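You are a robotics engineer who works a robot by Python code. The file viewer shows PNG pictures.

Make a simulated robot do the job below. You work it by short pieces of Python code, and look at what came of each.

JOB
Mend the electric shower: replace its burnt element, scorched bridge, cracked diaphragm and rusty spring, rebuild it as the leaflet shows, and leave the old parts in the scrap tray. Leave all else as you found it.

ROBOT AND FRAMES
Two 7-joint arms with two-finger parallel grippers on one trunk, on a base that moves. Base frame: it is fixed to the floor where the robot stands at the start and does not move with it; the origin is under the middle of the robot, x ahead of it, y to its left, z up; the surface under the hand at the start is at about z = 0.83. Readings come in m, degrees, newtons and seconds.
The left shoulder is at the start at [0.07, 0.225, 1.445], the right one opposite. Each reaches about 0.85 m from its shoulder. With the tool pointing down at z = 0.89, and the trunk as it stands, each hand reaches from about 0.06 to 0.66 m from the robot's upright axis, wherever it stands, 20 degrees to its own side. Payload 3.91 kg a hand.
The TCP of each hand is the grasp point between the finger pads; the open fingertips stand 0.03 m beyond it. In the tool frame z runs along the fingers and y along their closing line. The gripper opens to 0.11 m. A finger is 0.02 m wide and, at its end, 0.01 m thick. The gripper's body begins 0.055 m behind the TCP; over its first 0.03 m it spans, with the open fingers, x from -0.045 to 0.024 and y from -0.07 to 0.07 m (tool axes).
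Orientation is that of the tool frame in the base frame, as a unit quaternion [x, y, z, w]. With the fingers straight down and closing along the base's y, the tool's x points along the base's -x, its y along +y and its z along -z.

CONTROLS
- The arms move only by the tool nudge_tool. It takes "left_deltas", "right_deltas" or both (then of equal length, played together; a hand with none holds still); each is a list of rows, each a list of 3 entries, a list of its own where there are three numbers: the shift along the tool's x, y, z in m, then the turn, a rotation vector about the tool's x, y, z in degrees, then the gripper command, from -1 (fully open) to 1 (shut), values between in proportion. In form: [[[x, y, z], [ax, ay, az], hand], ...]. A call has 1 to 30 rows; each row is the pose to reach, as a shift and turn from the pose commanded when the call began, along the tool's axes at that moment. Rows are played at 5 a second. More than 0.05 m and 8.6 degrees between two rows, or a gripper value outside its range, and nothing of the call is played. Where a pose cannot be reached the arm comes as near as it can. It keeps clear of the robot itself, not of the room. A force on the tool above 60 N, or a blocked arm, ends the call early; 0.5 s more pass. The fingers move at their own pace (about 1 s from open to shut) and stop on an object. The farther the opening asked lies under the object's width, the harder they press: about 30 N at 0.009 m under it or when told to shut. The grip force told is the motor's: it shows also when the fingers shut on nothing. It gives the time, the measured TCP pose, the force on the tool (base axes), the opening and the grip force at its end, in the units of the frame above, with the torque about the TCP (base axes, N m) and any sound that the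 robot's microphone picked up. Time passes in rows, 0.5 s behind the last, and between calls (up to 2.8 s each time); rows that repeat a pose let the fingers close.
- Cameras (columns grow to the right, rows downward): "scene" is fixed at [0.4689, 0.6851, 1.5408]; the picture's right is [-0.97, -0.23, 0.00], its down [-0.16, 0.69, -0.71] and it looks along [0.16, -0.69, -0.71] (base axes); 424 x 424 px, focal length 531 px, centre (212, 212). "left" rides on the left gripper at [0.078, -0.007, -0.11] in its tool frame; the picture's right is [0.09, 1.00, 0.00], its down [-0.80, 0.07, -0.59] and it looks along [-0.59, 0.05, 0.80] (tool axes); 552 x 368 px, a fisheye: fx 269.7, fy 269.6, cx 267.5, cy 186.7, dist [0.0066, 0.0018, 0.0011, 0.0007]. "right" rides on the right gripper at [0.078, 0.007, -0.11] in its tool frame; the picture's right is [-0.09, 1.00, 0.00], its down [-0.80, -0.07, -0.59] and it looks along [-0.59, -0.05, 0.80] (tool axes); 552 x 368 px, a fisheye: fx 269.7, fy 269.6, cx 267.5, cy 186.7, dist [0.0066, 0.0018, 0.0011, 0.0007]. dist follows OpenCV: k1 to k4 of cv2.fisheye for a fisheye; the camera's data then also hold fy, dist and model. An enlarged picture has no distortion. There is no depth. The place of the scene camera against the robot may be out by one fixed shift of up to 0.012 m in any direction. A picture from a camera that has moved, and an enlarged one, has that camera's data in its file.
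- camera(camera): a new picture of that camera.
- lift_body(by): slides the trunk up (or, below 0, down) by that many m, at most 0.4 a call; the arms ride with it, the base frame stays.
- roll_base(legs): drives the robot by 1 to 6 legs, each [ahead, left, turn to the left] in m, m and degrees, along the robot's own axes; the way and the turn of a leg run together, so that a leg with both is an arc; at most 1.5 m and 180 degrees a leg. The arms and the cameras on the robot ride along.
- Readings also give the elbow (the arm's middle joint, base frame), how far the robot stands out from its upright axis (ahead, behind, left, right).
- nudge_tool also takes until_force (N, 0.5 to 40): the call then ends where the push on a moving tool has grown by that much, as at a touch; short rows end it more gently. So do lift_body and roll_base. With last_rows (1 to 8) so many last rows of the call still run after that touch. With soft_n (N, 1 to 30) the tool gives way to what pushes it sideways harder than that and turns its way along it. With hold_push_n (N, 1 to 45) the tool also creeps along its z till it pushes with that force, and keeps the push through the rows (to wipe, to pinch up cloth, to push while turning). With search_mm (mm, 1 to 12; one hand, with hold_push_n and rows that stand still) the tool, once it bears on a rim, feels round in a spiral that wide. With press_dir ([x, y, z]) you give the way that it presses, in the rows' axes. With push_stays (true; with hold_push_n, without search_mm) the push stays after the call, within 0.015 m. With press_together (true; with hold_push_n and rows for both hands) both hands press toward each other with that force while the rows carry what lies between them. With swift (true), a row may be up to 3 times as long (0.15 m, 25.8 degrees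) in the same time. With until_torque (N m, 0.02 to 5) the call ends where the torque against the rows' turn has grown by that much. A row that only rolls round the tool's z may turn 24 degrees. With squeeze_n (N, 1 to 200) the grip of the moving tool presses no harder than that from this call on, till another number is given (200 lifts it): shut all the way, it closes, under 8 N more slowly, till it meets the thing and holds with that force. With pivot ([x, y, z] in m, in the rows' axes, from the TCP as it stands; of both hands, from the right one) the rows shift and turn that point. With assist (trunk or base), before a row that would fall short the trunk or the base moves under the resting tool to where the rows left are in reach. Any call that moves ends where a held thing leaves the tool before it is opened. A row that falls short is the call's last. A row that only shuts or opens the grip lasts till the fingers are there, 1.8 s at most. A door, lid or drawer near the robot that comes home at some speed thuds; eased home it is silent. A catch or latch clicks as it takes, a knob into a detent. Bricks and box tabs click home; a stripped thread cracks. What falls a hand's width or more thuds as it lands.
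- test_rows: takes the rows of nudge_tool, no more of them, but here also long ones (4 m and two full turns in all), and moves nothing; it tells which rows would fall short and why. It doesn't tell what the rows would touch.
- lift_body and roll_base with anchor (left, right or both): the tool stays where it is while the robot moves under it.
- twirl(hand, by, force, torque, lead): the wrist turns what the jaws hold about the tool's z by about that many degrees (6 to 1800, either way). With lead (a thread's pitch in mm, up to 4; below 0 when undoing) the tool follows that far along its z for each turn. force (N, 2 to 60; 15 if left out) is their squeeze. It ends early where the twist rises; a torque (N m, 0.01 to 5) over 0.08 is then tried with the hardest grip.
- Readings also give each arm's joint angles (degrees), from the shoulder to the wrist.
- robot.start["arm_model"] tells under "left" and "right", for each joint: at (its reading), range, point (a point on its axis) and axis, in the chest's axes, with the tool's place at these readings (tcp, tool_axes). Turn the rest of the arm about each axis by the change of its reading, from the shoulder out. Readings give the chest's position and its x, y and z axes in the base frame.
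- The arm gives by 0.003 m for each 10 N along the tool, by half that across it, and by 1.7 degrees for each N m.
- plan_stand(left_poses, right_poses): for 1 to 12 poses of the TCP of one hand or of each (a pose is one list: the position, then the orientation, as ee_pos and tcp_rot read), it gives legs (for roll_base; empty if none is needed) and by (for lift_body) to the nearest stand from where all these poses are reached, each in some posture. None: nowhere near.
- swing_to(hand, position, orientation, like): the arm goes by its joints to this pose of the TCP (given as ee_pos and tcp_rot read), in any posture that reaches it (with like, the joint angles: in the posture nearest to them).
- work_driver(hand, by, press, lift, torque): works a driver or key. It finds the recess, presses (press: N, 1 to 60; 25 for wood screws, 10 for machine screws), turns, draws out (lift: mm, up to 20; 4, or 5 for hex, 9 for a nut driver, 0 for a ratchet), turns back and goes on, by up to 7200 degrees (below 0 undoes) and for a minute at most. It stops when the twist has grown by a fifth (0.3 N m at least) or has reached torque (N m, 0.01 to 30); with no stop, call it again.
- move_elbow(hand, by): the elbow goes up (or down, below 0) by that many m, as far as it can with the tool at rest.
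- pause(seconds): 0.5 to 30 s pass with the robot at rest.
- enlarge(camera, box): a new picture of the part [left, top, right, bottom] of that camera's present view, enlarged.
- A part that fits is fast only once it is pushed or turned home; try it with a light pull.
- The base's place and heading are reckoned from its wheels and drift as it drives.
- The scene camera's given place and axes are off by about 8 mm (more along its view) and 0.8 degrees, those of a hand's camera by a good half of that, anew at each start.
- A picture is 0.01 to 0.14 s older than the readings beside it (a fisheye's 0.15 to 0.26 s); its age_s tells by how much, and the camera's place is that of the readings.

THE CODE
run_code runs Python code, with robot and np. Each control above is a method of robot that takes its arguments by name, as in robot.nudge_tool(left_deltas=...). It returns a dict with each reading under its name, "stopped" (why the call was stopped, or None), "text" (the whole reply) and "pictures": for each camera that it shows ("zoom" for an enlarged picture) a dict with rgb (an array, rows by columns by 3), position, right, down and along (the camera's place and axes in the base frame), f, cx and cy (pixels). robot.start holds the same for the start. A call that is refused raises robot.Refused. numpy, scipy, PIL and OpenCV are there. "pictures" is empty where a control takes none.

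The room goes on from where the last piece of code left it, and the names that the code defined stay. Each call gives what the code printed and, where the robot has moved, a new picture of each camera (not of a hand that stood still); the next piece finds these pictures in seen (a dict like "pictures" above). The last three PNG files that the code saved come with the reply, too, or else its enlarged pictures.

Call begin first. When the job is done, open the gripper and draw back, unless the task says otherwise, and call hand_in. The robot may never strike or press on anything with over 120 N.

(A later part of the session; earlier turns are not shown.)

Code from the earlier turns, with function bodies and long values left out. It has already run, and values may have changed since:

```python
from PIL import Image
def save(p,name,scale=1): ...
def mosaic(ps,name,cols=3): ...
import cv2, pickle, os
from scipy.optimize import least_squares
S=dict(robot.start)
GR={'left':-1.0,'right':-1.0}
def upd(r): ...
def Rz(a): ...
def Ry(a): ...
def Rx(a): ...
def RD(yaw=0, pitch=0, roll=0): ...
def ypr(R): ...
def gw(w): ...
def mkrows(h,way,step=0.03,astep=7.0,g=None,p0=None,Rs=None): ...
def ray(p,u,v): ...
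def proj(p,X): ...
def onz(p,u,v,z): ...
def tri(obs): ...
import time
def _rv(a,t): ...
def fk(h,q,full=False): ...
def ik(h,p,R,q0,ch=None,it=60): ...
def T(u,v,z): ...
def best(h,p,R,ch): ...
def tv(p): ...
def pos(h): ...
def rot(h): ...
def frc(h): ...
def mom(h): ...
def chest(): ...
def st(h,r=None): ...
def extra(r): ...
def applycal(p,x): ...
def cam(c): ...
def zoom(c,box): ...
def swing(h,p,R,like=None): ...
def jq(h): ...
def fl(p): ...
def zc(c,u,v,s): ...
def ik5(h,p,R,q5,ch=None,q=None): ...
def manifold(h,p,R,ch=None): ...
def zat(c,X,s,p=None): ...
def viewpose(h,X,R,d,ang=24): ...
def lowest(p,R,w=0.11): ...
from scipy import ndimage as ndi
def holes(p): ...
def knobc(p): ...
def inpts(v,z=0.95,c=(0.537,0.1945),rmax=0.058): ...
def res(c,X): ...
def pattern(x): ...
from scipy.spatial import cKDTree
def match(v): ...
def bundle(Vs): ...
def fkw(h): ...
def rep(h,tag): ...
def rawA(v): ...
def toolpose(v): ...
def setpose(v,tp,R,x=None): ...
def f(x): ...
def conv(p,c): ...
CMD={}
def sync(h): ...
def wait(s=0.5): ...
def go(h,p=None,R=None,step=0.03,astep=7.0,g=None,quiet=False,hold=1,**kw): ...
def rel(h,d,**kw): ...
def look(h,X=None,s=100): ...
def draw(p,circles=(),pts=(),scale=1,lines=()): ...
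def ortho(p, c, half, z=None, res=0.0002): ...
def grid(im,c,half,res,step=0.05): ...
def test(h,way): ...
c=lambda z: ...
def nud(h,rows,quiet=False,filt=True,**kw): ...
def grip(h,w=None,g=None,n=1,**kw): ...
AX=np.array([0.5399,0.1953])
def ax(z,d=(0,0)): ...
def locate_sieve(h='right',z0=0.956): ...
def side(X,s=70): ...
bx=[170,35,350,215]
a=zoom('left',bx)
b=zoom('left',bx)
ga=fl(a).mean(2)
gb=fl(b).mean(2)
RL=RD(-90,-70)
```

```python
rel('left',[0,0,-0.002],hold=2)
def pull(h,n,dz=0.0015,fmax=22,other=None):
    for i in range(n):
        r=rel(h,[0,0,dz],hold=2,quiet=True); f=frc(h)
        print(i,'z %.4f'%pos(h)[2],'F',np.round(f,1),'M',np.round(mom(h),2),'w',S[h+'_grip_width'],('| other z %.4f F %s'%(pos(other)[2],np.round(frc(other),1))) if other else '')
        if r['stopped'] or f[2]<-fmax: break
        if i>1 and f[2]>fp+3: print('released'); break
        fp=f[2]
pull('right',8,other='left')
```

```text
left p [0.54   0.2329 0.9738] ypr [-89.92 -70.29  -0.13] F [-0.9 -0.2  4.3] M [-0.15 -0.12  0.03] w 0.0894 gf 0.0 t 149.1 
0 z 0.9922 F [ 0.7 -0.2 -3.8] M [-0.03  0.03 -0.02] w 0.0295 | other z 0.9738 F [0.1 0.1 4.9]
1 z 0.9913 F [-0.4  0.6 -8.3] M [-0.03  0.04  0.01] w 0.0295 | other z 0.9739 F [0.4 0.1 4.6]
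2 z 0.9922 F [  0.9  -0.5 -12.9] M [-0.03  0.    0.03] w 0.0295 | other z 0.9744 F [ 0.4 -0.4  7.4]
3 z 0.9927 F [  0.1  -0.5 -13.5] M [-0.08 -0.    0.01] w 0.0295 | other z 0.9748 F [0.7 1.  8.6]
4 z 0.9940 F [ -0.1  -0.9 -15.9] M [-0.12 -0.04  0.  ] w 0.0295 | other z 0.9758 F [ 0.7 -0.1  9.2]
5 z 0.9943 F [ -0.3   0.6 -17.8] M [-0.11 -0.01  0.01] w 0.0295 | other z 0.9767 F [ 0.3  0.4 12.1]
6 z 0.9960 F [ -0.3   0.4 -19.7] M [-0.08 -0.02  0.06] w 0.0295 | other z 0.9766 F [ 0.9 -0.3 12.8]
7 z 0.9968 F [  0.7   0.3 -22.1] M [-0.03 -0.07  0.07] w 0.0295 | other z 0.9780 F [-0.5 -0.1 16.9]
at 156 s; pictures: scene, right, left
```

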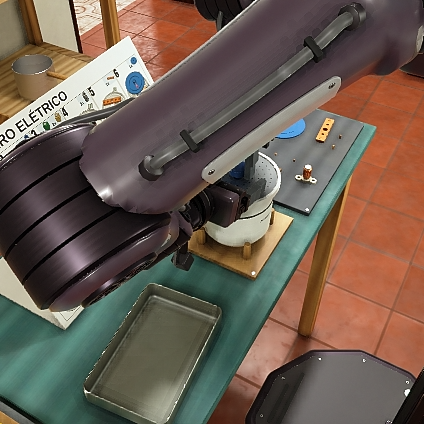

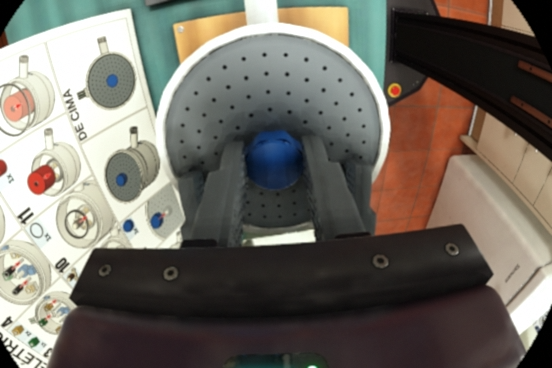

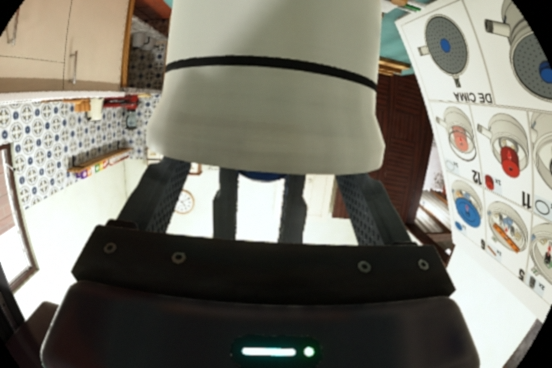

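```python
rel('right',[0,0,-0.0118],step=0.002,hold=2); st('left')
x0,v=locate_sieve(); print(x0)
for yaw in (93,96,100,105):
    r=go('right',None,RD(yaw),astep=1.5,hold=2)
    if abs(mom('right')[2])>0.25: break
x1,v=locate_sieve(); print(x1, np.degrees(x1[3]-x0[3])); st('left')
save(zat('right',ax(0.97),100),'a.png')
```

```text
right p [0.5401 0.1949 0.9919] ypr [90.15 -0.05  0.25] F [ 1.3 -1.7 -2.4] M [0.04 0.05 0.  ] w 0.0295 gf 30.4 t 157.4 
left p [0.5397 0.2313 0.9725] ypr [-90.42 -70.2    0.31] F [0.1 0.8 5.2] M [-0.14 -0.02 -0.03] w 0.0877 gf 0.0 t 157.4 
[0.5405 0.1953 0.9565 0.003 ]
right p [0.54   0.1952 0.9919] ypr [92.77  0.04  0.32] F [ 1.4 -0.3 -2.1] M [ 0.03 -0.06 -0.08] w 0.0295 gf 30.0 t 158.3 
right p [0.5399 0.1952 0.9919] ypr [95.86  0.03  0.32] F [ 2.6 -0.1 -1.7] M [ 0.04 -0.05 -0.06] w 0.0295 gf 30.0 t 159.2 
right p [0.5403 0.1953 0.9918] ypr [99.76 -0.06  0.41] F [-0.6 -1.3 -1. ] M [ 0.02 -0.   -0.05] w 0.0295 gf 29.7 t 160.3 
right p [0.5402 0.1955 0.9919] ypr [104.87   0.17   0.32] F [-1.  -1.4 -1.9] M [ 0.04 -0.04 -0.03] w 0.0295 gf 30.0 t 161.6 
[0.5402 0.1956 0.956  0.0133] 0.5915916367265895
left p [0.5396 0.2313 0.9726] ypr [-90.2  -70.16   0.15] F [0.  1.  5.6] M [-0.17  0.05  0.03] w 0.0877 gf 0.0 t 161.6
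at 162 s; pictures: scene, right, left, a.png
```

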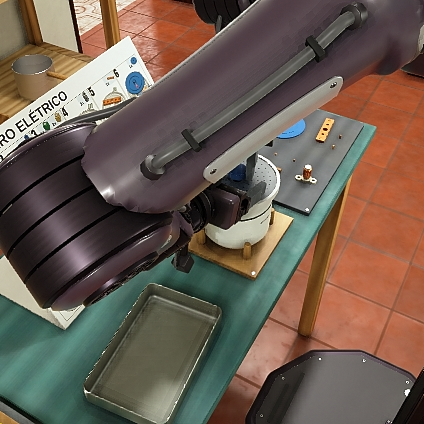

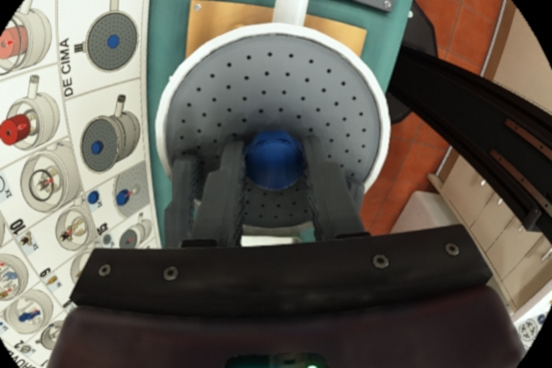

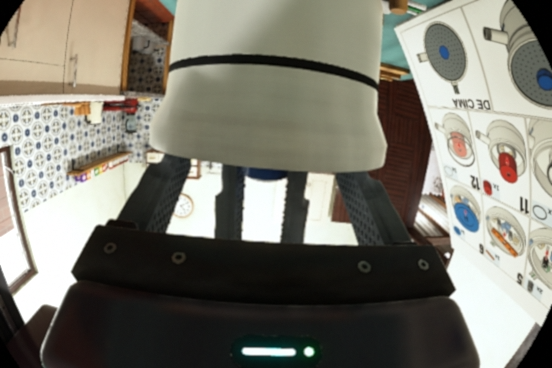

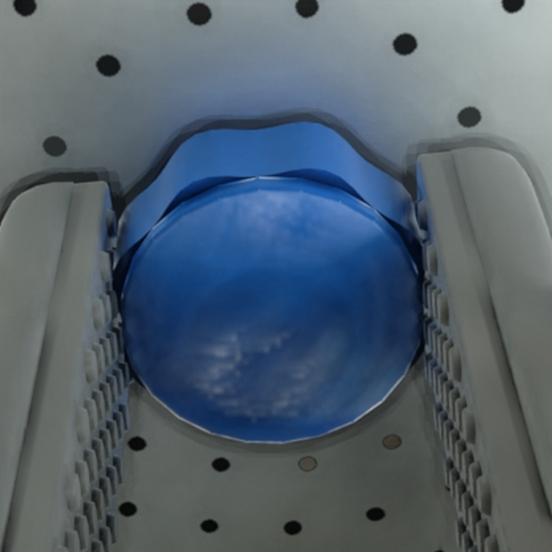

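```python
rel('left',[0,0,0.012],step=0.004)
go('left',[0.54,0.33,1.0],RL,step=0.02,squeeze_n=200)
SIDEP=([0.54,0.36,0.985],RD(-90,-52))
go('left',*SIDEP,g=-1,hold=3)
s0=side(ax(0.968),50); x0,v0=locate_sieve(); print(x0,x0[:3]-v0['P'])
ims=[fl(s0)]
for yaw in (135,165,195):
    r=go('right',None,RD(yaw),astep=5,hold=2,until_torque=0.3)
    x0,v0=locate_sieve(); print(x0,x0[:3]-v0['P'])
    ims.append(fl(side(ax(0.968),50)))
    if r['stopped']: break
jq('right'); mosaic(ims,'a.png',2)
```

```text
left p [0.5405 0.2328 0.9831] ypr [-90.12 -69.75   0.24] F [-0.3 -0.1  0.2] M [ 0.03  0.04 -0.01] w 0.0877 gf 0.2 t 162.5 
left p [0.5392 0.33   1.0011] ypr [-90.12 -69.75   0.24] F [-0.1  0.6  0. ] M [-0.01 -0.02  0.04] w 0.0877 gf 0.0 t 164.1 
left p [0.5393 0.3609 0.9851] ypr [-90.01 -51.55   0.06] F [0.  0.6 0.4] M [0.   0.   0.02] w 0.1096 gf 0.0 t 165.4 
[0.5407 0.196  0.956  0.0107] [-0.     -0.0001 -0.0351]
right p [0.5398 0.1959 0.9914] ypr [135.08   0.23   0.4 ] F [ 0.9 -1.  -0.5] M [ 0.01 -0.02  0.  ] w 0.0295 gf 29.8 t 167.1 
[0.5399 0.1957 0.9564 0.0124] [ 0.0001 -0.0001 -0.0352]
right p [0.5417 0.1953 0.9922] ypr [164.79  -0.13   0.39] F [-0.3 -1.9 -1.7] M [-0.16 -0.11 -0.01] w 0.0295 gf 30.0 t 168.8 
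[0.5412 0.1954 0.9567 0.0082] [-0.0001  0.     -0.0352]
right p [0.5397 0.1959 0.9933] ypr [-165.03    0.      0.23] F [0.8 1.4 1.6] M [-0.05 -0.02  0.02] w 0.0295 gf 29.4 t 170.7 
[0.5396 0.1962 0.9574 0.0086] [-0.0001  0.0001 -0.0354]
right q [88.6, 1.6, -126.9, 100.2, -53.8, -7.7, -8.8] elbow [ 0.5708 -0.034   1.4259]
at 171 s; pictures: scene, right, left, a.png
```

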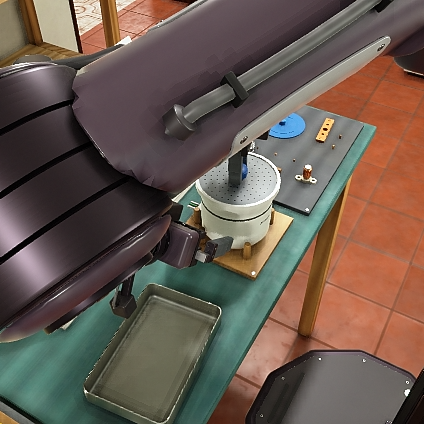

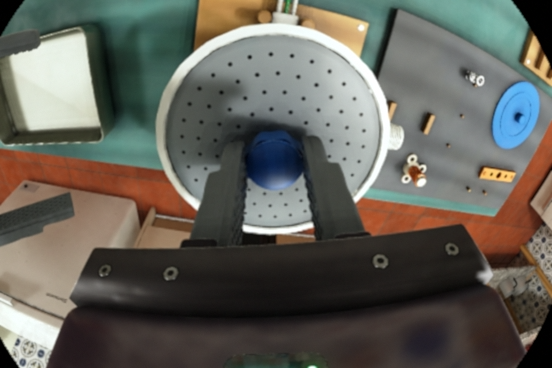

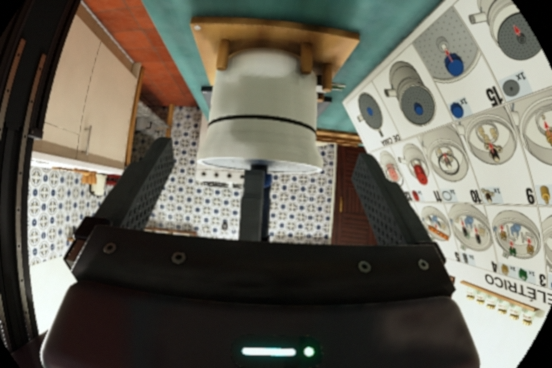

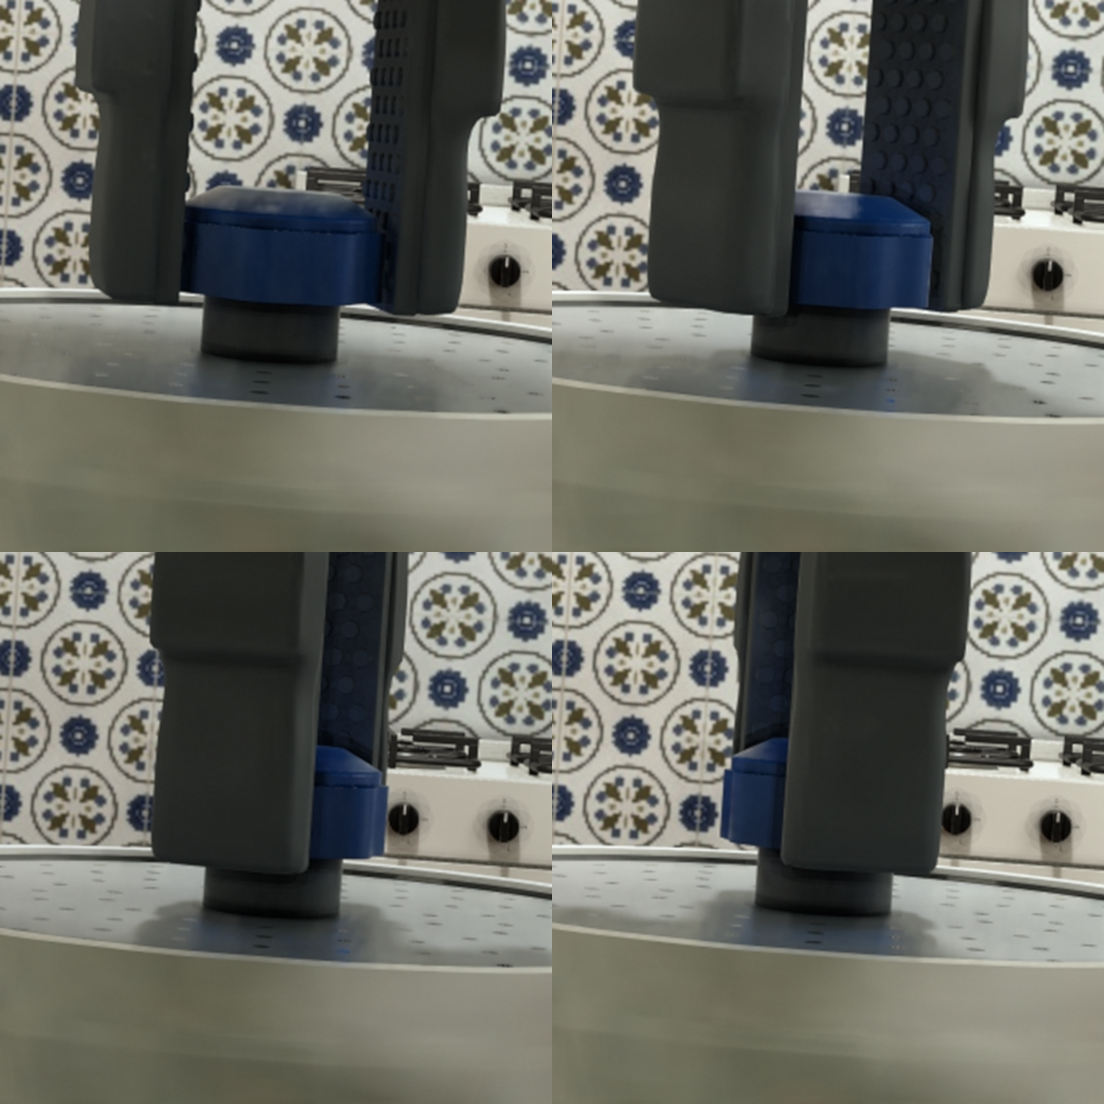

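```python
def turn(h,dyaw,dz=0,astep=8,hold=1,about=None,**kw):
    p0,Rs=CMD[h]; n=int(np.ceil(abs(dyaw)/astep)); done=0
    while done<n:
        m=min(n-done,30-hold); way=[]
        for i in range(done+1,done+m+1):
            Q=Rz(dyaw*i/n); c_=p0 if about is None else np.array([about[0],about[1],p0[2]])
            way.append((c_+Q@(p0-c_)+[0,0,dz*i/n],Q@Rs))
        rows=mkrows(h,way,0.05,24,None,*CMD[h]); r=nud(h,rows+[rows[-1]]*hold,**kw); done+=m
        if r['stopped'] or 'out of reach' in r['text']: break
    st(h); return r
for k in range(2):
    r=turn('right',75,0.0003,until_torque=0.3)
    x0,v0=locate_sieve(); print(x0,x0[:3]-v0['P'])
    if r['stopped']: break
jq('right'); save(fl(side(ax(0.968),50)),'a.png')
```

```text
right p [0.5387 0.1948 0.9924] ypr [-89.85  -0.23   0.11] F [-0.5 -1.7  3.9] M [ 0.01 -0.06 -0.03] w 0.0295 gf 30.2 t 173.3 
[0.5386 0.1938 0.9564 0.029 ] [-0.0001 -0.0002 -0.0356]
right p [0.5389 0.1955 0.9919] ypr [-15.1   -0.03  -0.11] F [ 1.  -2.  -0.8] M [ 0.02 -0.1  -0.03] w 0.0295 gf 29.7 t 175.6 
[0.5325 0.1877 0.9564 0.0075] [-0.007  -0.008  -0.0362]
right q [94.5, -2.4, -132.2, 102.0, -47.6, -3.7, -154.0] elbow [ 0.5705 -0.0084  1.4539]
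Traceback (most recent call last):
  File "code41", line 16, in <module>
    jq('right'); save(fl(side(ax(0.968),50)),'a.png')
                 ~~~~^^^^^^^^^^^^^^^^^^^^^^^^^^^^^^^^
  File "code1", line 7, in save
    im=Image.fromarray(p['rgb'])
                       ~^^^^^^^
IndexError: only integers, slices (`:`), ellipsis (`...`), numpy.newaxis (`None`) and integer or boolean arrays are valid indices
at 176 s; pictures: scene, right, 315_zoom.png, 318_zoom.png, 320_zoom.png
```

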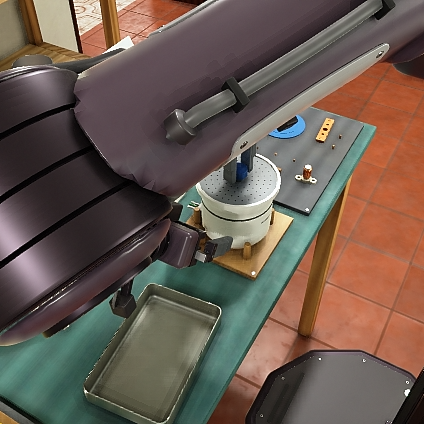

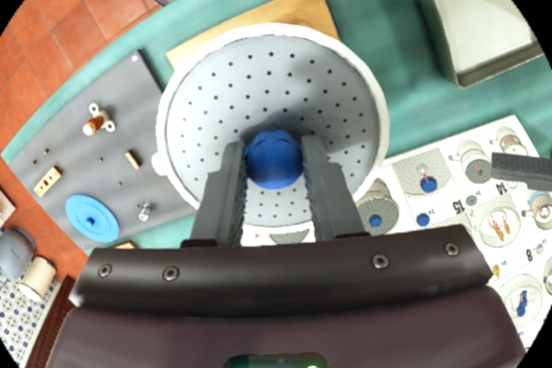

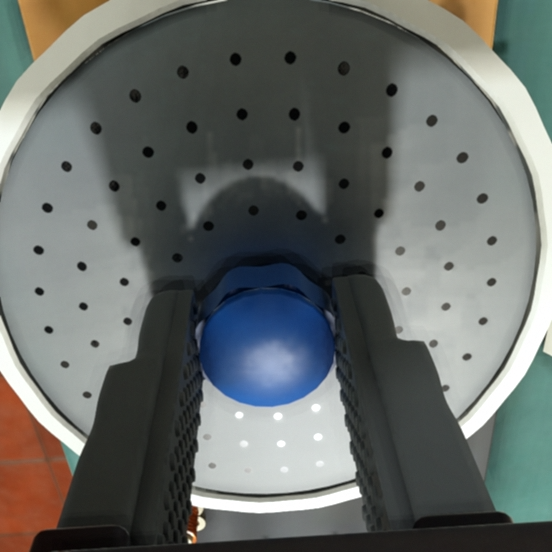

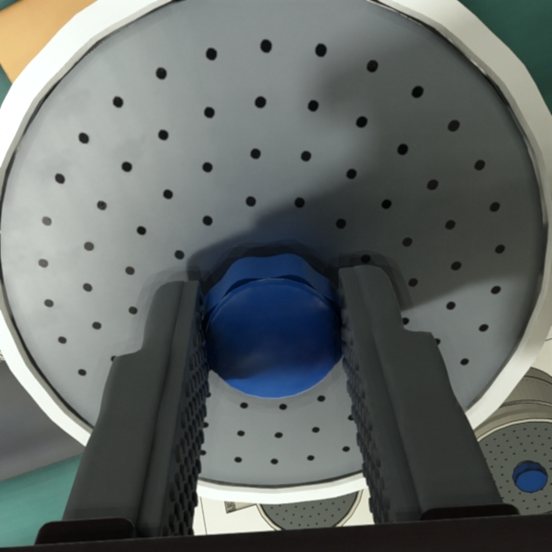

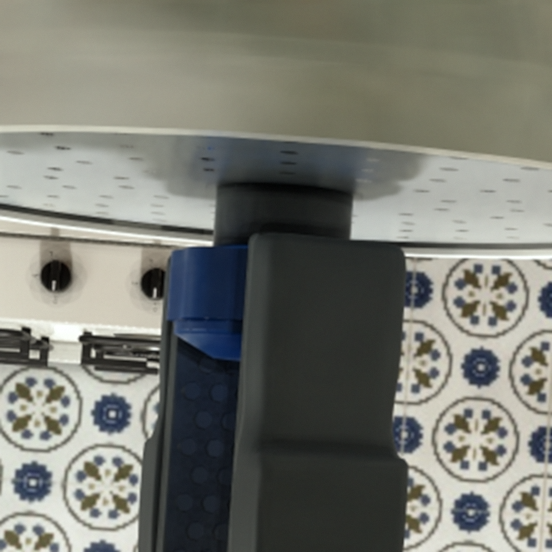

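```python
def save(p,name,scale=1):
    im=Image.fromarray(np.ascontiguousarray(p['rgb'] if isinstance(p,dict) else p))
    if scale!=1: im=im.resize((int(im.width*scale),int(im.height*scale)),Image.LANCZOS)
    im.save(name)
r=upd(robot.twirl(hand='right',by=-720,force=20,lead=-1.0)); extra(r); st('right'); jq('right'); sync('right')
print([k for k in r.keys()])
save(fl(side(ax(0.968),50)),'a.png')
```

```text
>> fingers rolled: -720.0 | strokes: 5
right p [0.5401 0.1954 0.9945] ypr [-15.22  -0.54   0.63] F [ 0.1 -1.1  0.3] M [0.01 0.01 0.  ] w 0.046 gf 0.1 t 231.3 
right q [86.6, 4.5, -123.2, 101.5, -57.1, -10.5, -160.0] elbow [ 0.5711 -0.0482  1.4152]
['stopped', 'text', 'time_s', 'left_ee_pos', 'left_tcp_rot', 'left_force', 'left_mean force', 'left_moment', 'left_grip_width', 'left_gripper_force', 'left_joint angles', 'left_elbow', 'right_ee_pos', 'right_tcp_rot', 'right_force', 'right_mean force', 'right_moment', 'right_grip_width', 'right_gripper_force', 'right_joint angles', 'right_elbow', 'trunk travel left (down, up)', 'robot x, y, heading', 'stands out', 'chest position', 'chest axes', 'stops so far', 'fingers rolled', 'strokes', 'pictures']
at 231 s; pictures: scene, right, a.png
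```

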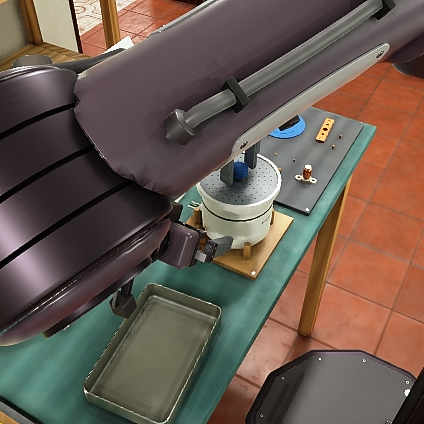

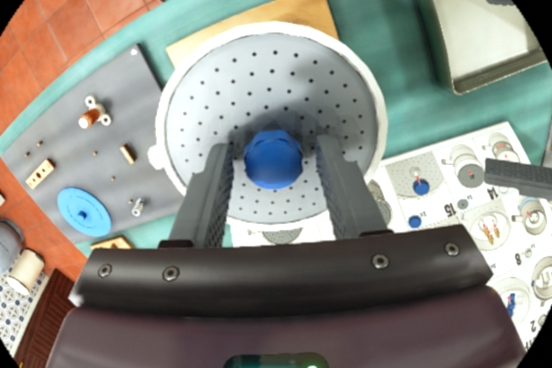

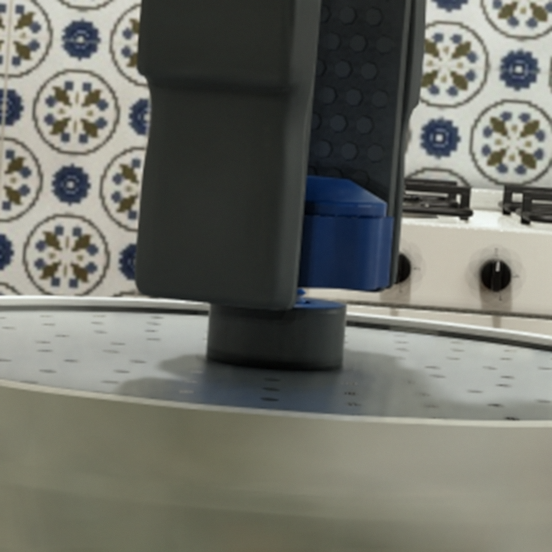

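```python
t0=time.time()
r=upd(robot.twirl(hand='right',by=-1440,force=20,lead=-1.0)); extra(r); st('right'); jq('right'); sync('right')
print(time.time()-t0)
save(fl(side(ax(0.968),50)),'a.png')
```

```text
  >> fingers rolled: -550.0 | strokes: 4 | stopped: it has come off its thread and is still held
right p [0.539  0.1949 1.003 ] ypr [-5.2   0.18  0.32] F [0.5 0.2 0.3] M [-0.01 -0.    0.01] w 0.0298 gf 17.3 t 274.6 STOP it has come off its thread and is still held
right q [84.9, 6.6, -119.7, 101.9, -60.8, -11.0, -171.3] elbow [ 0.5695 -0.0584  1.4067]
84.21015119552612
at 275 s; pictures: scene, right, a.png
```

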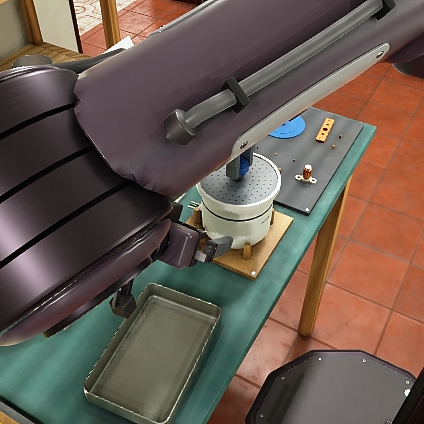

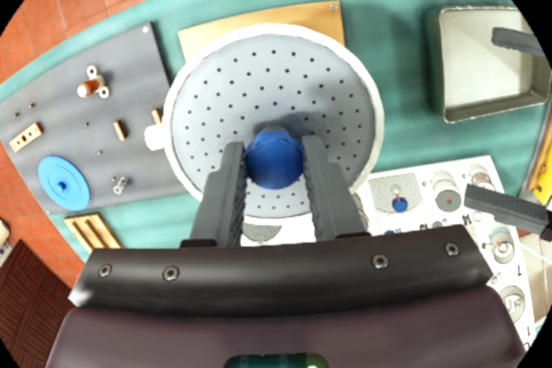

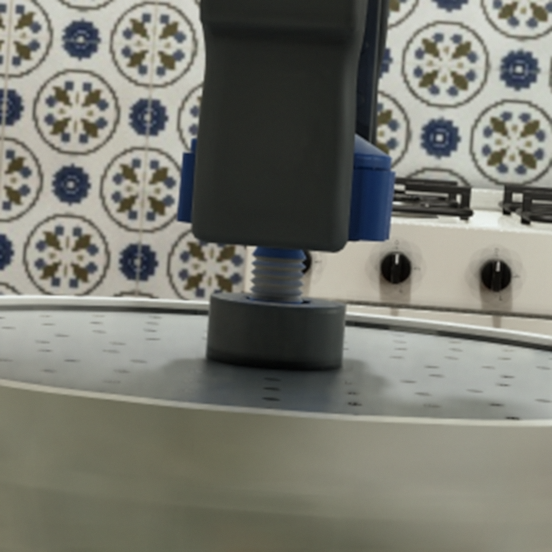

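```python
GR['right']=1.0
rel('right',[0,0,0.03],step=0.01,squeeze_n=20)
y=ypr(CMD['right'][1])[0]%360; print(y)
turn('right',90-y); jq('right')
go('right',ax(1.03),RD(90),hold=2)
TOP0=zat('right',ax(0.96),200); s1=side(ax(0.968),60)
go('right',[0.50,0.0,1.03],RD(90))
go('right',[0.475,-0.065,0.90],RD(90))
r=go('right',[0.475,-0.065,0.85],RD(90),step=0.002,until_force=3)
mosaic([TOP0,fl(s1)],'a.png',2)
```

```text
right p [0.539  0.1941 1.0319] ypr [-5.2   0.18  0.32] F [-0.2 -0.6  0.6] M [ 0.02 -0.02  0.04] w 0.0298 gf 17.2 t 275.6 
354.797237674649
right p [0.5384 0.1941 1.0324] ypr [90.31  0.18  0.14] F [-0.1 -1.  -0.1] M [ 0.02  0.01 -0.03] w 0.0298 gf 17.2 t 283.4 
right q [82.0, 9.7, -111.1, 103.6, -70.1, -12.9, 92.6] elbow [ 0.5644 -0.0712  1.3946]
right p [0.539  0.1959 1.0297] ypr [90.31  0.14 -0.18] F [ 0.9 -0.2  0.6] M [ 0.03 -0.    0.  ] w 0.0298 gf 17.4 t 284.1 
right p [ 0.5002 -0.0007  1.0303] ypr [90.31  0.14 -0.18] F [-1.2 -0.3  0.3] M [ 0.03 -0.02  0.02] w 0.0298 gf 17.7 t 286.1 
right p [ 0.4736 -0.0634  0.9014] ypr [90.31  0.07 -0.09] F [-0.4 -0.5 -0.1] M [-0.04 -0.   -0.04] w 0.0298 gf 17.6 t 288.2 
  >> stopped in row 22 (right hand): the force on the tool changed by as much as was asked; the commanded pose now lies on the row's line, as far along as the tool got
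right p [ 0.4767 -0.0645  0.8605] ypr [89.74 -0.09 -0.07] F [-1.1  0.3 -0.7] M [0.02 0.01 0.  ] w 0.0298 gf 17.6 t 293.2 STOP stopped in row 22 (right hand): the force on the tool changed by as much as was asked; the commanded pose now lies on the row's line, as far along as the tool got
at 293 s; pictures: scene, right, a.png
```

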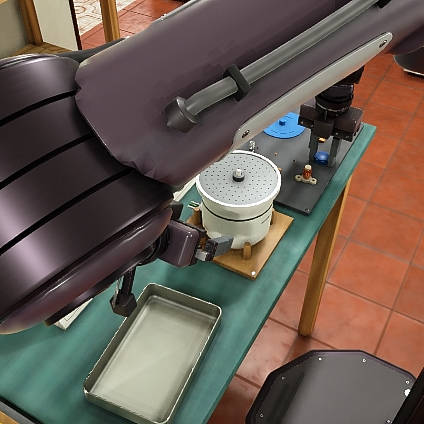

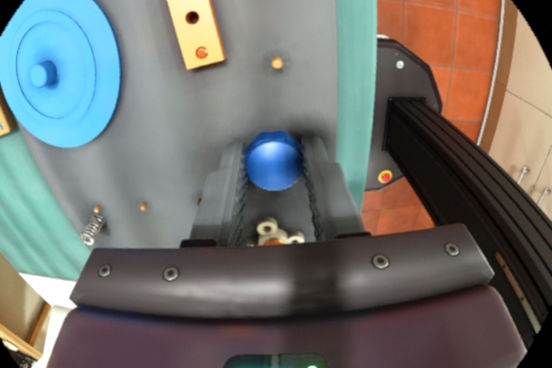

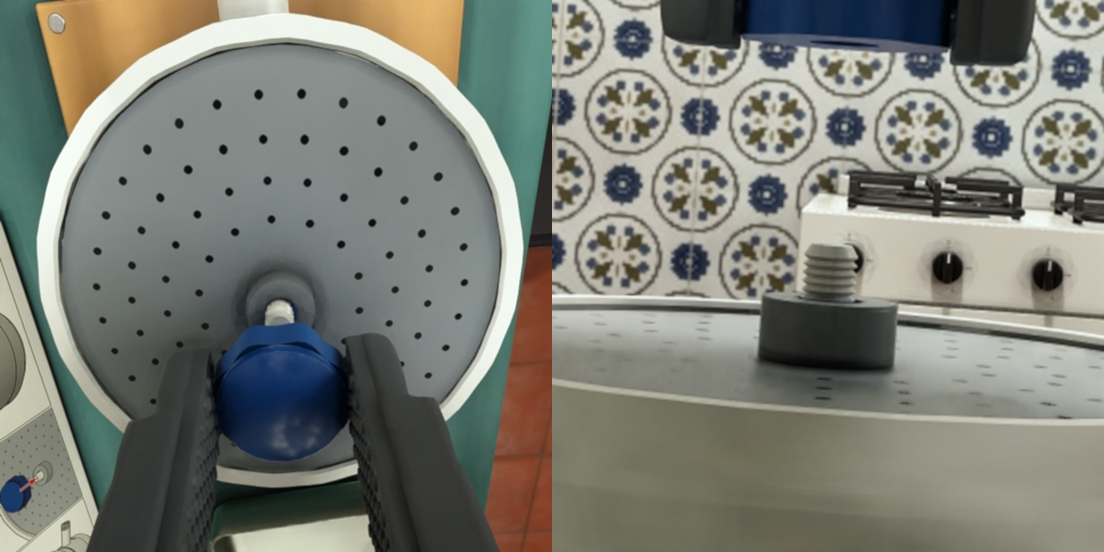

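```python
grip('right',w=0.045,n=3); PARK={'knob':CMD['right']}
rel('right',[0,0,0.05],step=0.015); k=zat('right',[0.475,-0.065,0.84],100)
go('right',[0.50,-0.02,1.03],RD(90),squeeze_n=200); go('right',ax(1.02),RD(90),hold=3,g=gw(0.04))
def match(v):
    X,uv=inpts(v,0.956,AX,rmax=0.06); bst=None
    Pt=pattern([0,0,0,0,0.024,0.010])[:,:2]; tr=cKDTree(Pt)
    for a in np.arange(-.004,.0041,.0005):
        for b in np.arange(-.004,.0041,.0005):
            d,i=tr.query(X[:,:2]-[AX[0]+a,AX[1]+b]); c=np.minimum(d,0.0015).sum()
            if bst is None or c<bst[0]: bst=(c,d,i)
    c,d,i=bst; m=d<0.0015
    H,_=cv2.findHomography(Pt[i[m]],uv[m],cv2.RANSAC,2.0); q=cv2.perspectiveTransform(Pt[None],H)[0]
    d,i=cKDTree(q).query(v['holes']); m=d<1.5; v['mi']=i[m]; v['muv']=v['holes'][m]; return m.sum()
x,v=locate_sieve(); d=x[:3]-v['P']; print(x,d,len(v['mi']))
mosaic([k,v],'a.png',2)
```

```text
right p [ 0.4751 -0.0645  0.8609] ypr [89.74  0.07 -0.09] F [ 0.2 -0.3  0.4] M [-0.02  0.03  0.01] w 0.0449 gf 0.1 t 294.3 
right p [ 0.4759 -0.0647  0.9103] ypr [89.74  0.07 -0.09] F [-0.2 -0.2 -0.7] M [-0.02 -0.02  0.  ] w 0.0449 gf 0.1 t 296.1 
right p [ 0.4992 -0.0201  1.0306] ypr [90.22  0.21  0.3 ] F [-0.2 -0.1  0.1] M [-0.01  0.01 -0.01] w 0.0449 gf 0.1 t 297.6 
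right p [0.5391 0.194  1.0206] ypr [90.31 -0.07  0.09] F [-0.4 -1.2  0.2] M [ 0.05  0.   -0.01] w 0.0401 gf 0.0 t 299.8 
[0.5382 0.1935 0.9566 0.0228] [-0.001  -0.0008 -0.0646] 68
at 300 s; pictures: scene, right, a.png
```

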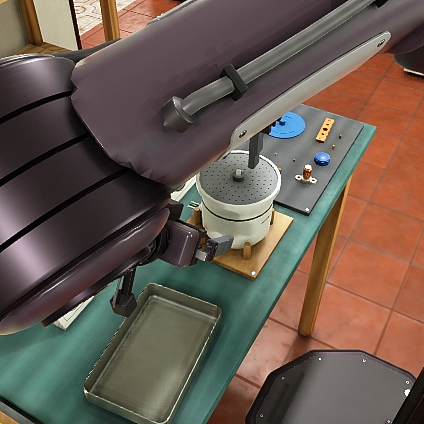

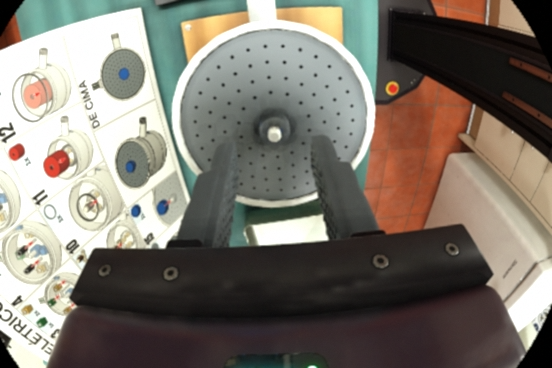

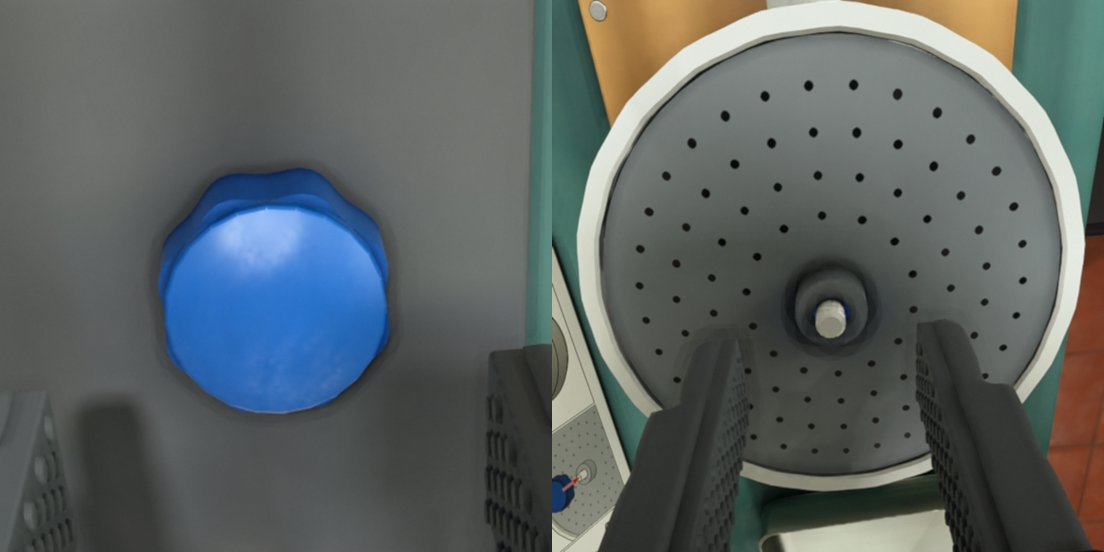

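```python
AX=x[:2].copy()
rel('right',[d[0],d[1],d[2]+0.034],step=0.01,hold=3,g=gw(0.032))
x,v=locate_sieve(); d=x[:3]-v['P']; print(x,d,len(v['mi']))
rel('right',[d[0],d[1],d[2]+0.0302],step=0.002,hold=3)
grip('right',g=1,n=3,squeeze_n=25)
x,v=locate_sieve(); d=x[:3]-v['P']; print(x,d,len(v['mi']))
a=fl(side(ax(0.965),70))
pull('right',4,fmax=4)
mosaic([a,fl(side(ax(0.965),70))],'a.png',2)
```

```text
right p [0.5392 0.1943 0.9905] ypr [90.31 -0.07  0.09] F [ 0.6 -0.2 -1.2] M [ 0.02  0.01 -0.03] w 0.0318 gf 0.0 t 301.7 
[0.5386 0.1944 0.9575 0.0234] [-0.0003  0.0007 -0.0332] 28
right p [0.5378 0.1958 0.9862] ypr [90.31 -0.07  0.09] F [ 0.4 -0.4  0.9] M [-0.02 -0.04  0.01] w 0.0318 gf 0.1 t 302.8 
right p [0.5378 0.1958 0.9865] ypr [90.15 -0.14 -0.39] F [1.3 0.1 2.7] M [-0.01 -0.07 -0.03] w 0.0188 gf 23.1 t 304.4 
[0.5387 0.1944 0.9557 0.0211] [ 0.0004 -0.0004 -0.0308] 30
0 z 0.9878 F [ 0.8  0.5 -0.4] M [ 0.02 -0.01  0.01] w 0.0188 
1 z 0.9894 F [ 0.4  0.8 -0.6] M [ 0.04 -0.01 -0.01] w 0.0188 
2 z 0.9906 F [ 0.2  0.9 -0.5] M [-0.01  0.01 -0.02] w 0.0188 
3 z 0.9920 F [ 1.3 -0.5 -1. ] M [-0.02  0.01  0.04] w 0.0188
at 307 s; pictures: scene, right, a.png
```

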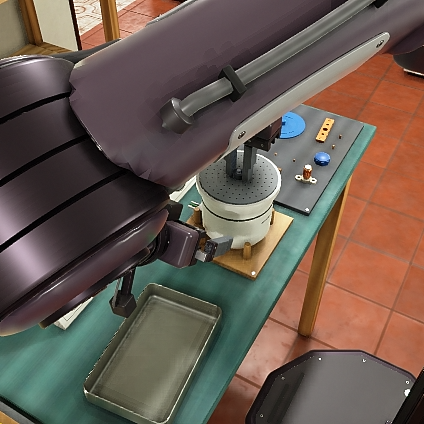

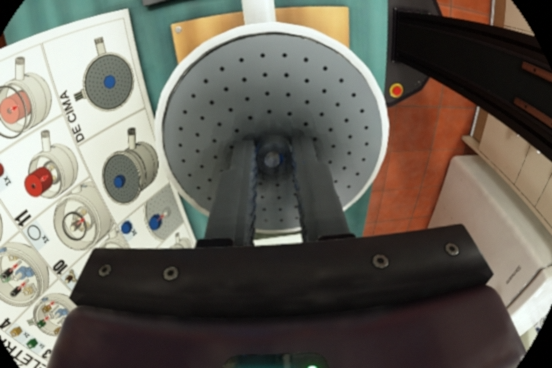

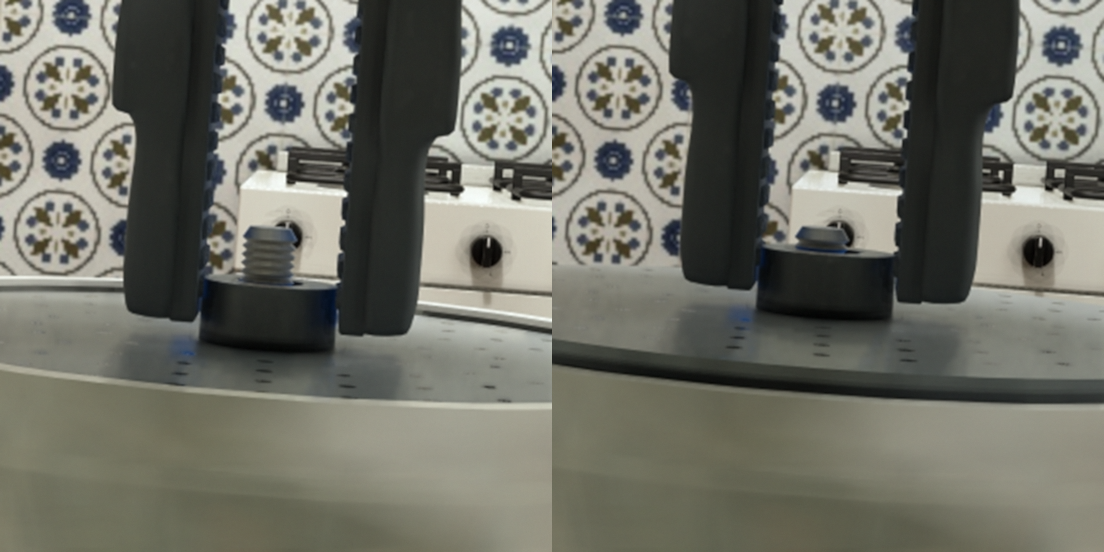

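```python
SV_IN=d.copy()
rel('right',[0,0,0.04],step=0.01); b=fl(side(ax(0.975),150))
test('right',[([0.55,-0.03,1.03],RD(90)),([0.745,-0.02,1.0],RD(90)),([0.745,-0.02,0.86],RD(90))])
go('right',[0.55,-0.03,1.03],RD(90),step=0.025)
go('right',[0.745,-0.02,0.98],RD(90),step=0.025); jq('right')
go('right',[0.745,-0.02,0.885],RD(90),step=0.02); jq('right')
mosaic([b,fl(side(ax(0.95),150))],'a.png',2)
```

```text
right p [0.5377 0.1929 1.0333] ypr [90.15  0.07 -0.09] F [ 0.3 -0.  -0.1] M [-0.01  0.01  0.03] w 0.0188 gf 22.8 t 308.4 
every row is in reach
right p [ 0.5493 -0.0302  1.029 ] ypr [89.74 -0.09 -0.07] F [ 0.8 -0.1 -0.7] M [0.   0.02 0.02] w 0.0188 gf 23.2 t 310.9 
right p [ 0.7434 -0.0212  0.9807] ypr [89.74 -0.11 -0.23] F [ 0.5 -0.1  0. ] M [ 0.   -0.01  0.03] w 0.0188 gf 23.8 t 313.3 
right q [80.4, 28.4, -115.4, 69.0, -58.6, 2.1, 43.2] elbow [ 0.5401 -0.1656  1.396 ]
right p [ 0.7434 -0.0202  0.885 ] ypr [90.31 -0.07  0.09] F [-0.2  1.  -0.5] M [-0.01  0.02  0.02] w 0.0188 gf 23.0 t 314.9 
right q [68.1, 18.3, -117.7, 48.3, -50.3, 5.3, 36.6] elbow [ 0.539  -0.1164  1.3302]
at 315 s; pictures: scene, right, a.png
```

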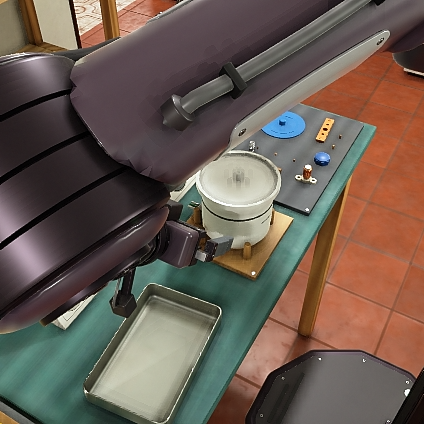

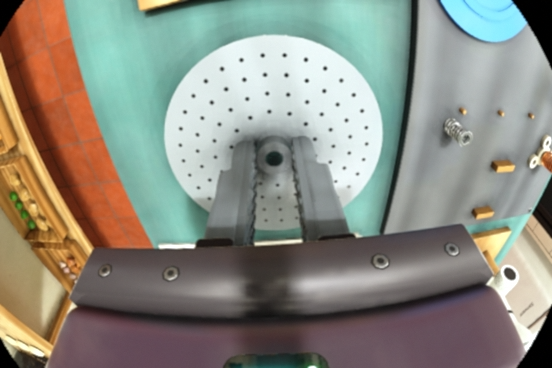

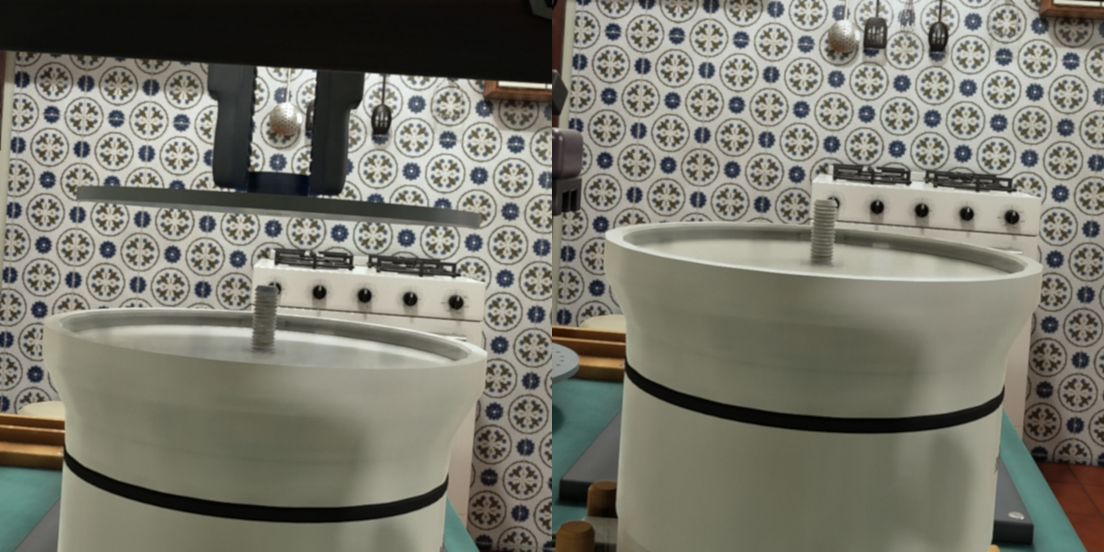

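```python
r=go('right',[0.745,-0.02,0.852],RD(90),step=0.0015,until_force=3); wait(0.5); st('right')
PARK['sieve']=CMD['right']
grip('right',w=0.035,n=3); rel('right',[0,0,0.03],step=0.015); k=zat('right',[0.745,-0.02,0.83],200)
go('right',[0.745,-0.02,0.98],RD(90),squeeze_n=200); go('right',[0.55,0.0,1.03],RD(90)); go('right',ax(1.02),RD(90),hold=3,g=gw(0.04))
v=zat('right',ax(0.953),210)
mosaic([k,draw(v,[(ax(0.956),0.070),(ax(0.956),0.065),(ax(0.973),0.004)])],'a.png',2)
```

```text
>> stopped in row 22 (right hand): the force on the tool changed by as much as was asked; the commanded pose now lies on the row's line, as far along as the tool got
right p [ 0.7462 -0.0213  0.8578] ypr [90.31  0.02  0.16] F [-0.1 -0.2 -0.2] M [-0.01  0.01 -0.01] w 0.0188 gf 23.0 t 319.7 STOP stopped in row 22 (right hand): the force on the tool changed by as much as was asked; the commanded pose now lies on the row's line, as far along as the tool got
right p [ 0.7444 -0.0199  0.8607] ypr [90.06 -0.14  0.18] F [-0.4  0.1 -0.7] M [ 0.03 -0.01  0.01] w 0.0188 gf 23.1 t 320.2 
right p [ 0.7442 -0.0196  0.8585] ypr [90.06 -0.05  0.25] F [-0.6 -1.7 -0.7] M [-0.03  0.01  0.  ] w 0.035 gf 0.0 t 322.1 
right p [ 0.7433 -0.0189  0.8894] ypr [90.06 -0.05  0.25] F [ 0.7  0.  -0.5] M [-0.    0.01 -0.02] w 0.035 gf 0.1 t 323.1 
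right p [ 0.7449 -0.019   0.9813] ypr [89.65 -0.07  0.09] F [ 0.3 -0.2  0.1] M [ 0.03 -0.02  0.01] w 0.035 gf 0.1 t 324.6 
right p [0.5484 0.0023 1.0276] ypr [90.15  0.16 -0.02] F [-0.1 -0.   0.7] M [-0.01 -0.05 -0.04] w 0.035 gf 0.0 t 327.2 
right p [0.5391 0.1938 1.0205] ypr [90.15  0.09  0.07] F [-0.2  0.  -0.1] M [ 0.01 -0.02 -0.02] w 0.0399 gf 0.0 t 330.3
at 330 s; pictures: scene, right, a.png
```

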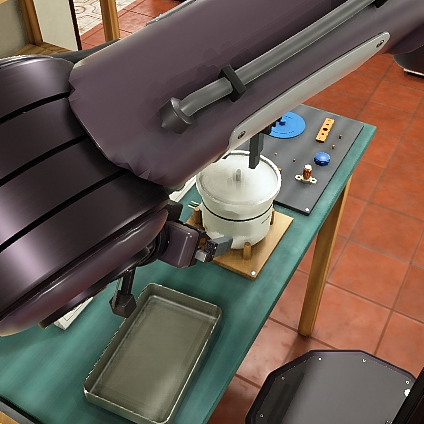

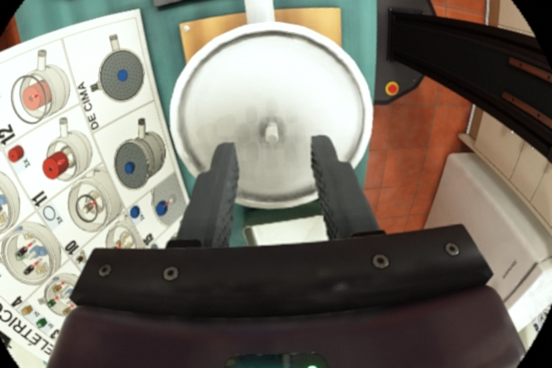

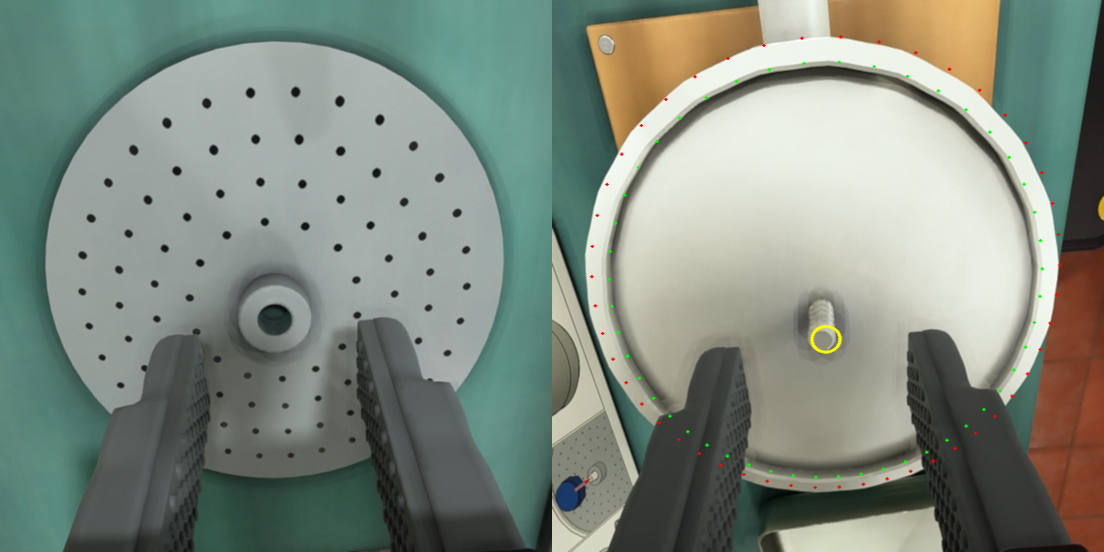

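```python
def chan(p,mode):
    a=p['rgb'].astype(np.float32)
    if callable(mode): return mode(a)
    return {'g':a.mean(2),'blue':a[...,2]-a[...,0],'red':a[...,0]-a[...,1],'white':a.min(2),'org':a[...,0]-a[...,2]}[mode]
def edges(p,c,r,dr,pol,mode='g',n=120,arc=None,thr=4,sig=0.8):
    # pol=+1: brighter outside; -1: darker outside; 0 either
    g=ndi.gaussian_filter(chan(p,mode),sig); out=[]
    an=np.linspace(0,360,n,endpoint=False) if arc is None else np.concatenate([np.linspace(a,b,max(4,int(n*(b-a)/360))) for a,b in arc])
    for a in np.radians(an):
        e=np.array([np.cos(a),np.sin(a),0]); q=proj(p,[np.array(c)+e*(r-dr),np.array(c)+e*(r+dr)])
        if q.min()<2 or q.max()>g.shape[0]-3: continue
        L=np.linalg.norm(q[1]-q[0]); m=max(7,int(L*3)); t=np.linspace(0,1,m); uv=q[0]+t[:,None]*(q[1]-q[0])
        s=ndi.map_coordinates(g,[uv[:,1],uv[:,0]],order=3,prefilter=False); d=np.gradient(s)*(m-1)/L
        d=np.abs(d) if pol==0 else d*pol; k=np.argmax(d)
        if d[k]>thr and 0<k<m-1: out.append(uv[k])
    return np.array(out)
def fitc(p,c,r,dr,pol,mode='g',free='uv',it=2,show=True,**kw):
    x=np.r_[c,r].astype(float); idx=['uvzr'.index(k) for k in free]
    for i in range(it):
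        E=edges(p,x[:3],x[3],dr if i==0 else max(dr/2,0.0005),pol,mode,**kw)
        O=np.array(p['position']); Dv=np.array([ray(p,a,b)[1] for a,b in E])
        def f(y):
            xx=x.copy(); xx[idx]=y; X=O+Dv*((xx[2]-O[2])/Dv[:,2])[:,None]; return np.hypot(X[:,0]-xx[0],X[:,1]-xx[1])-xx[3]
        s=least_squares(f,x[idx],loss='cauchy',f_scale=0.0003,x_scale=0.001); x[idx]=s.x
    inl=np.abs(s.fun)<0.0005
    if show: print('  circle',np.round(x,4),'rel',np.round((x[:3]-p['P'])*1000,2) if 'P' in p else '','n',inl.sum(),'/',len(E),'rms %.2f'%(1000*np.sqrt(np.mean(s.fun[inl]**2))))
    return x
cb=fitc(v,ax(0.956),0.0705,0.003,-1,'white',free='uvr')
cs=fitc(v,[cb[0],cb[1],0.973],0.0033,0.001,0,'g',free='uvr')
d=cb[:3]-v['P']
rel('right',[d[0],d[1],0.9845-v['P'][2]],step=0.01,hold=3,g=gw(0.025))
v=zat('right',ax(0.953),230); cb=fitc(v,[cb[0],cb[1],0.956],cb[3],0.003,-1,'white',free='uvz')
mosaic([draw(v,[(cb[:3],cb[3])]),fl(side(ax(0.965),70))],'a.png',2)
```

```text
circle [0.5395 0.1947 0.956  0.0709] rel [  1.18   1.25 -64.94] n 99 / 100 rms 0.15
  circle [0.5395 0.194  0.973  0.0032] rel [  1.19   0.63 -47.94] n 85 / 85 rms 0.16
right p [0.5405 0.1945 0.9847] ypr [90.06 -0.14 -0.39] F [0.9 1.  0.3] M [-0.02  0.03  0.  ] w 0.0249 gf 0.1 t 331.8 
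  circle [0.5395 0.1955 0.9562 0.0709] rel [ -0.93   0.96 -28.29] n 77 / 80 rms 0.15
at 332 s; pictures: scene, right, a.png
```

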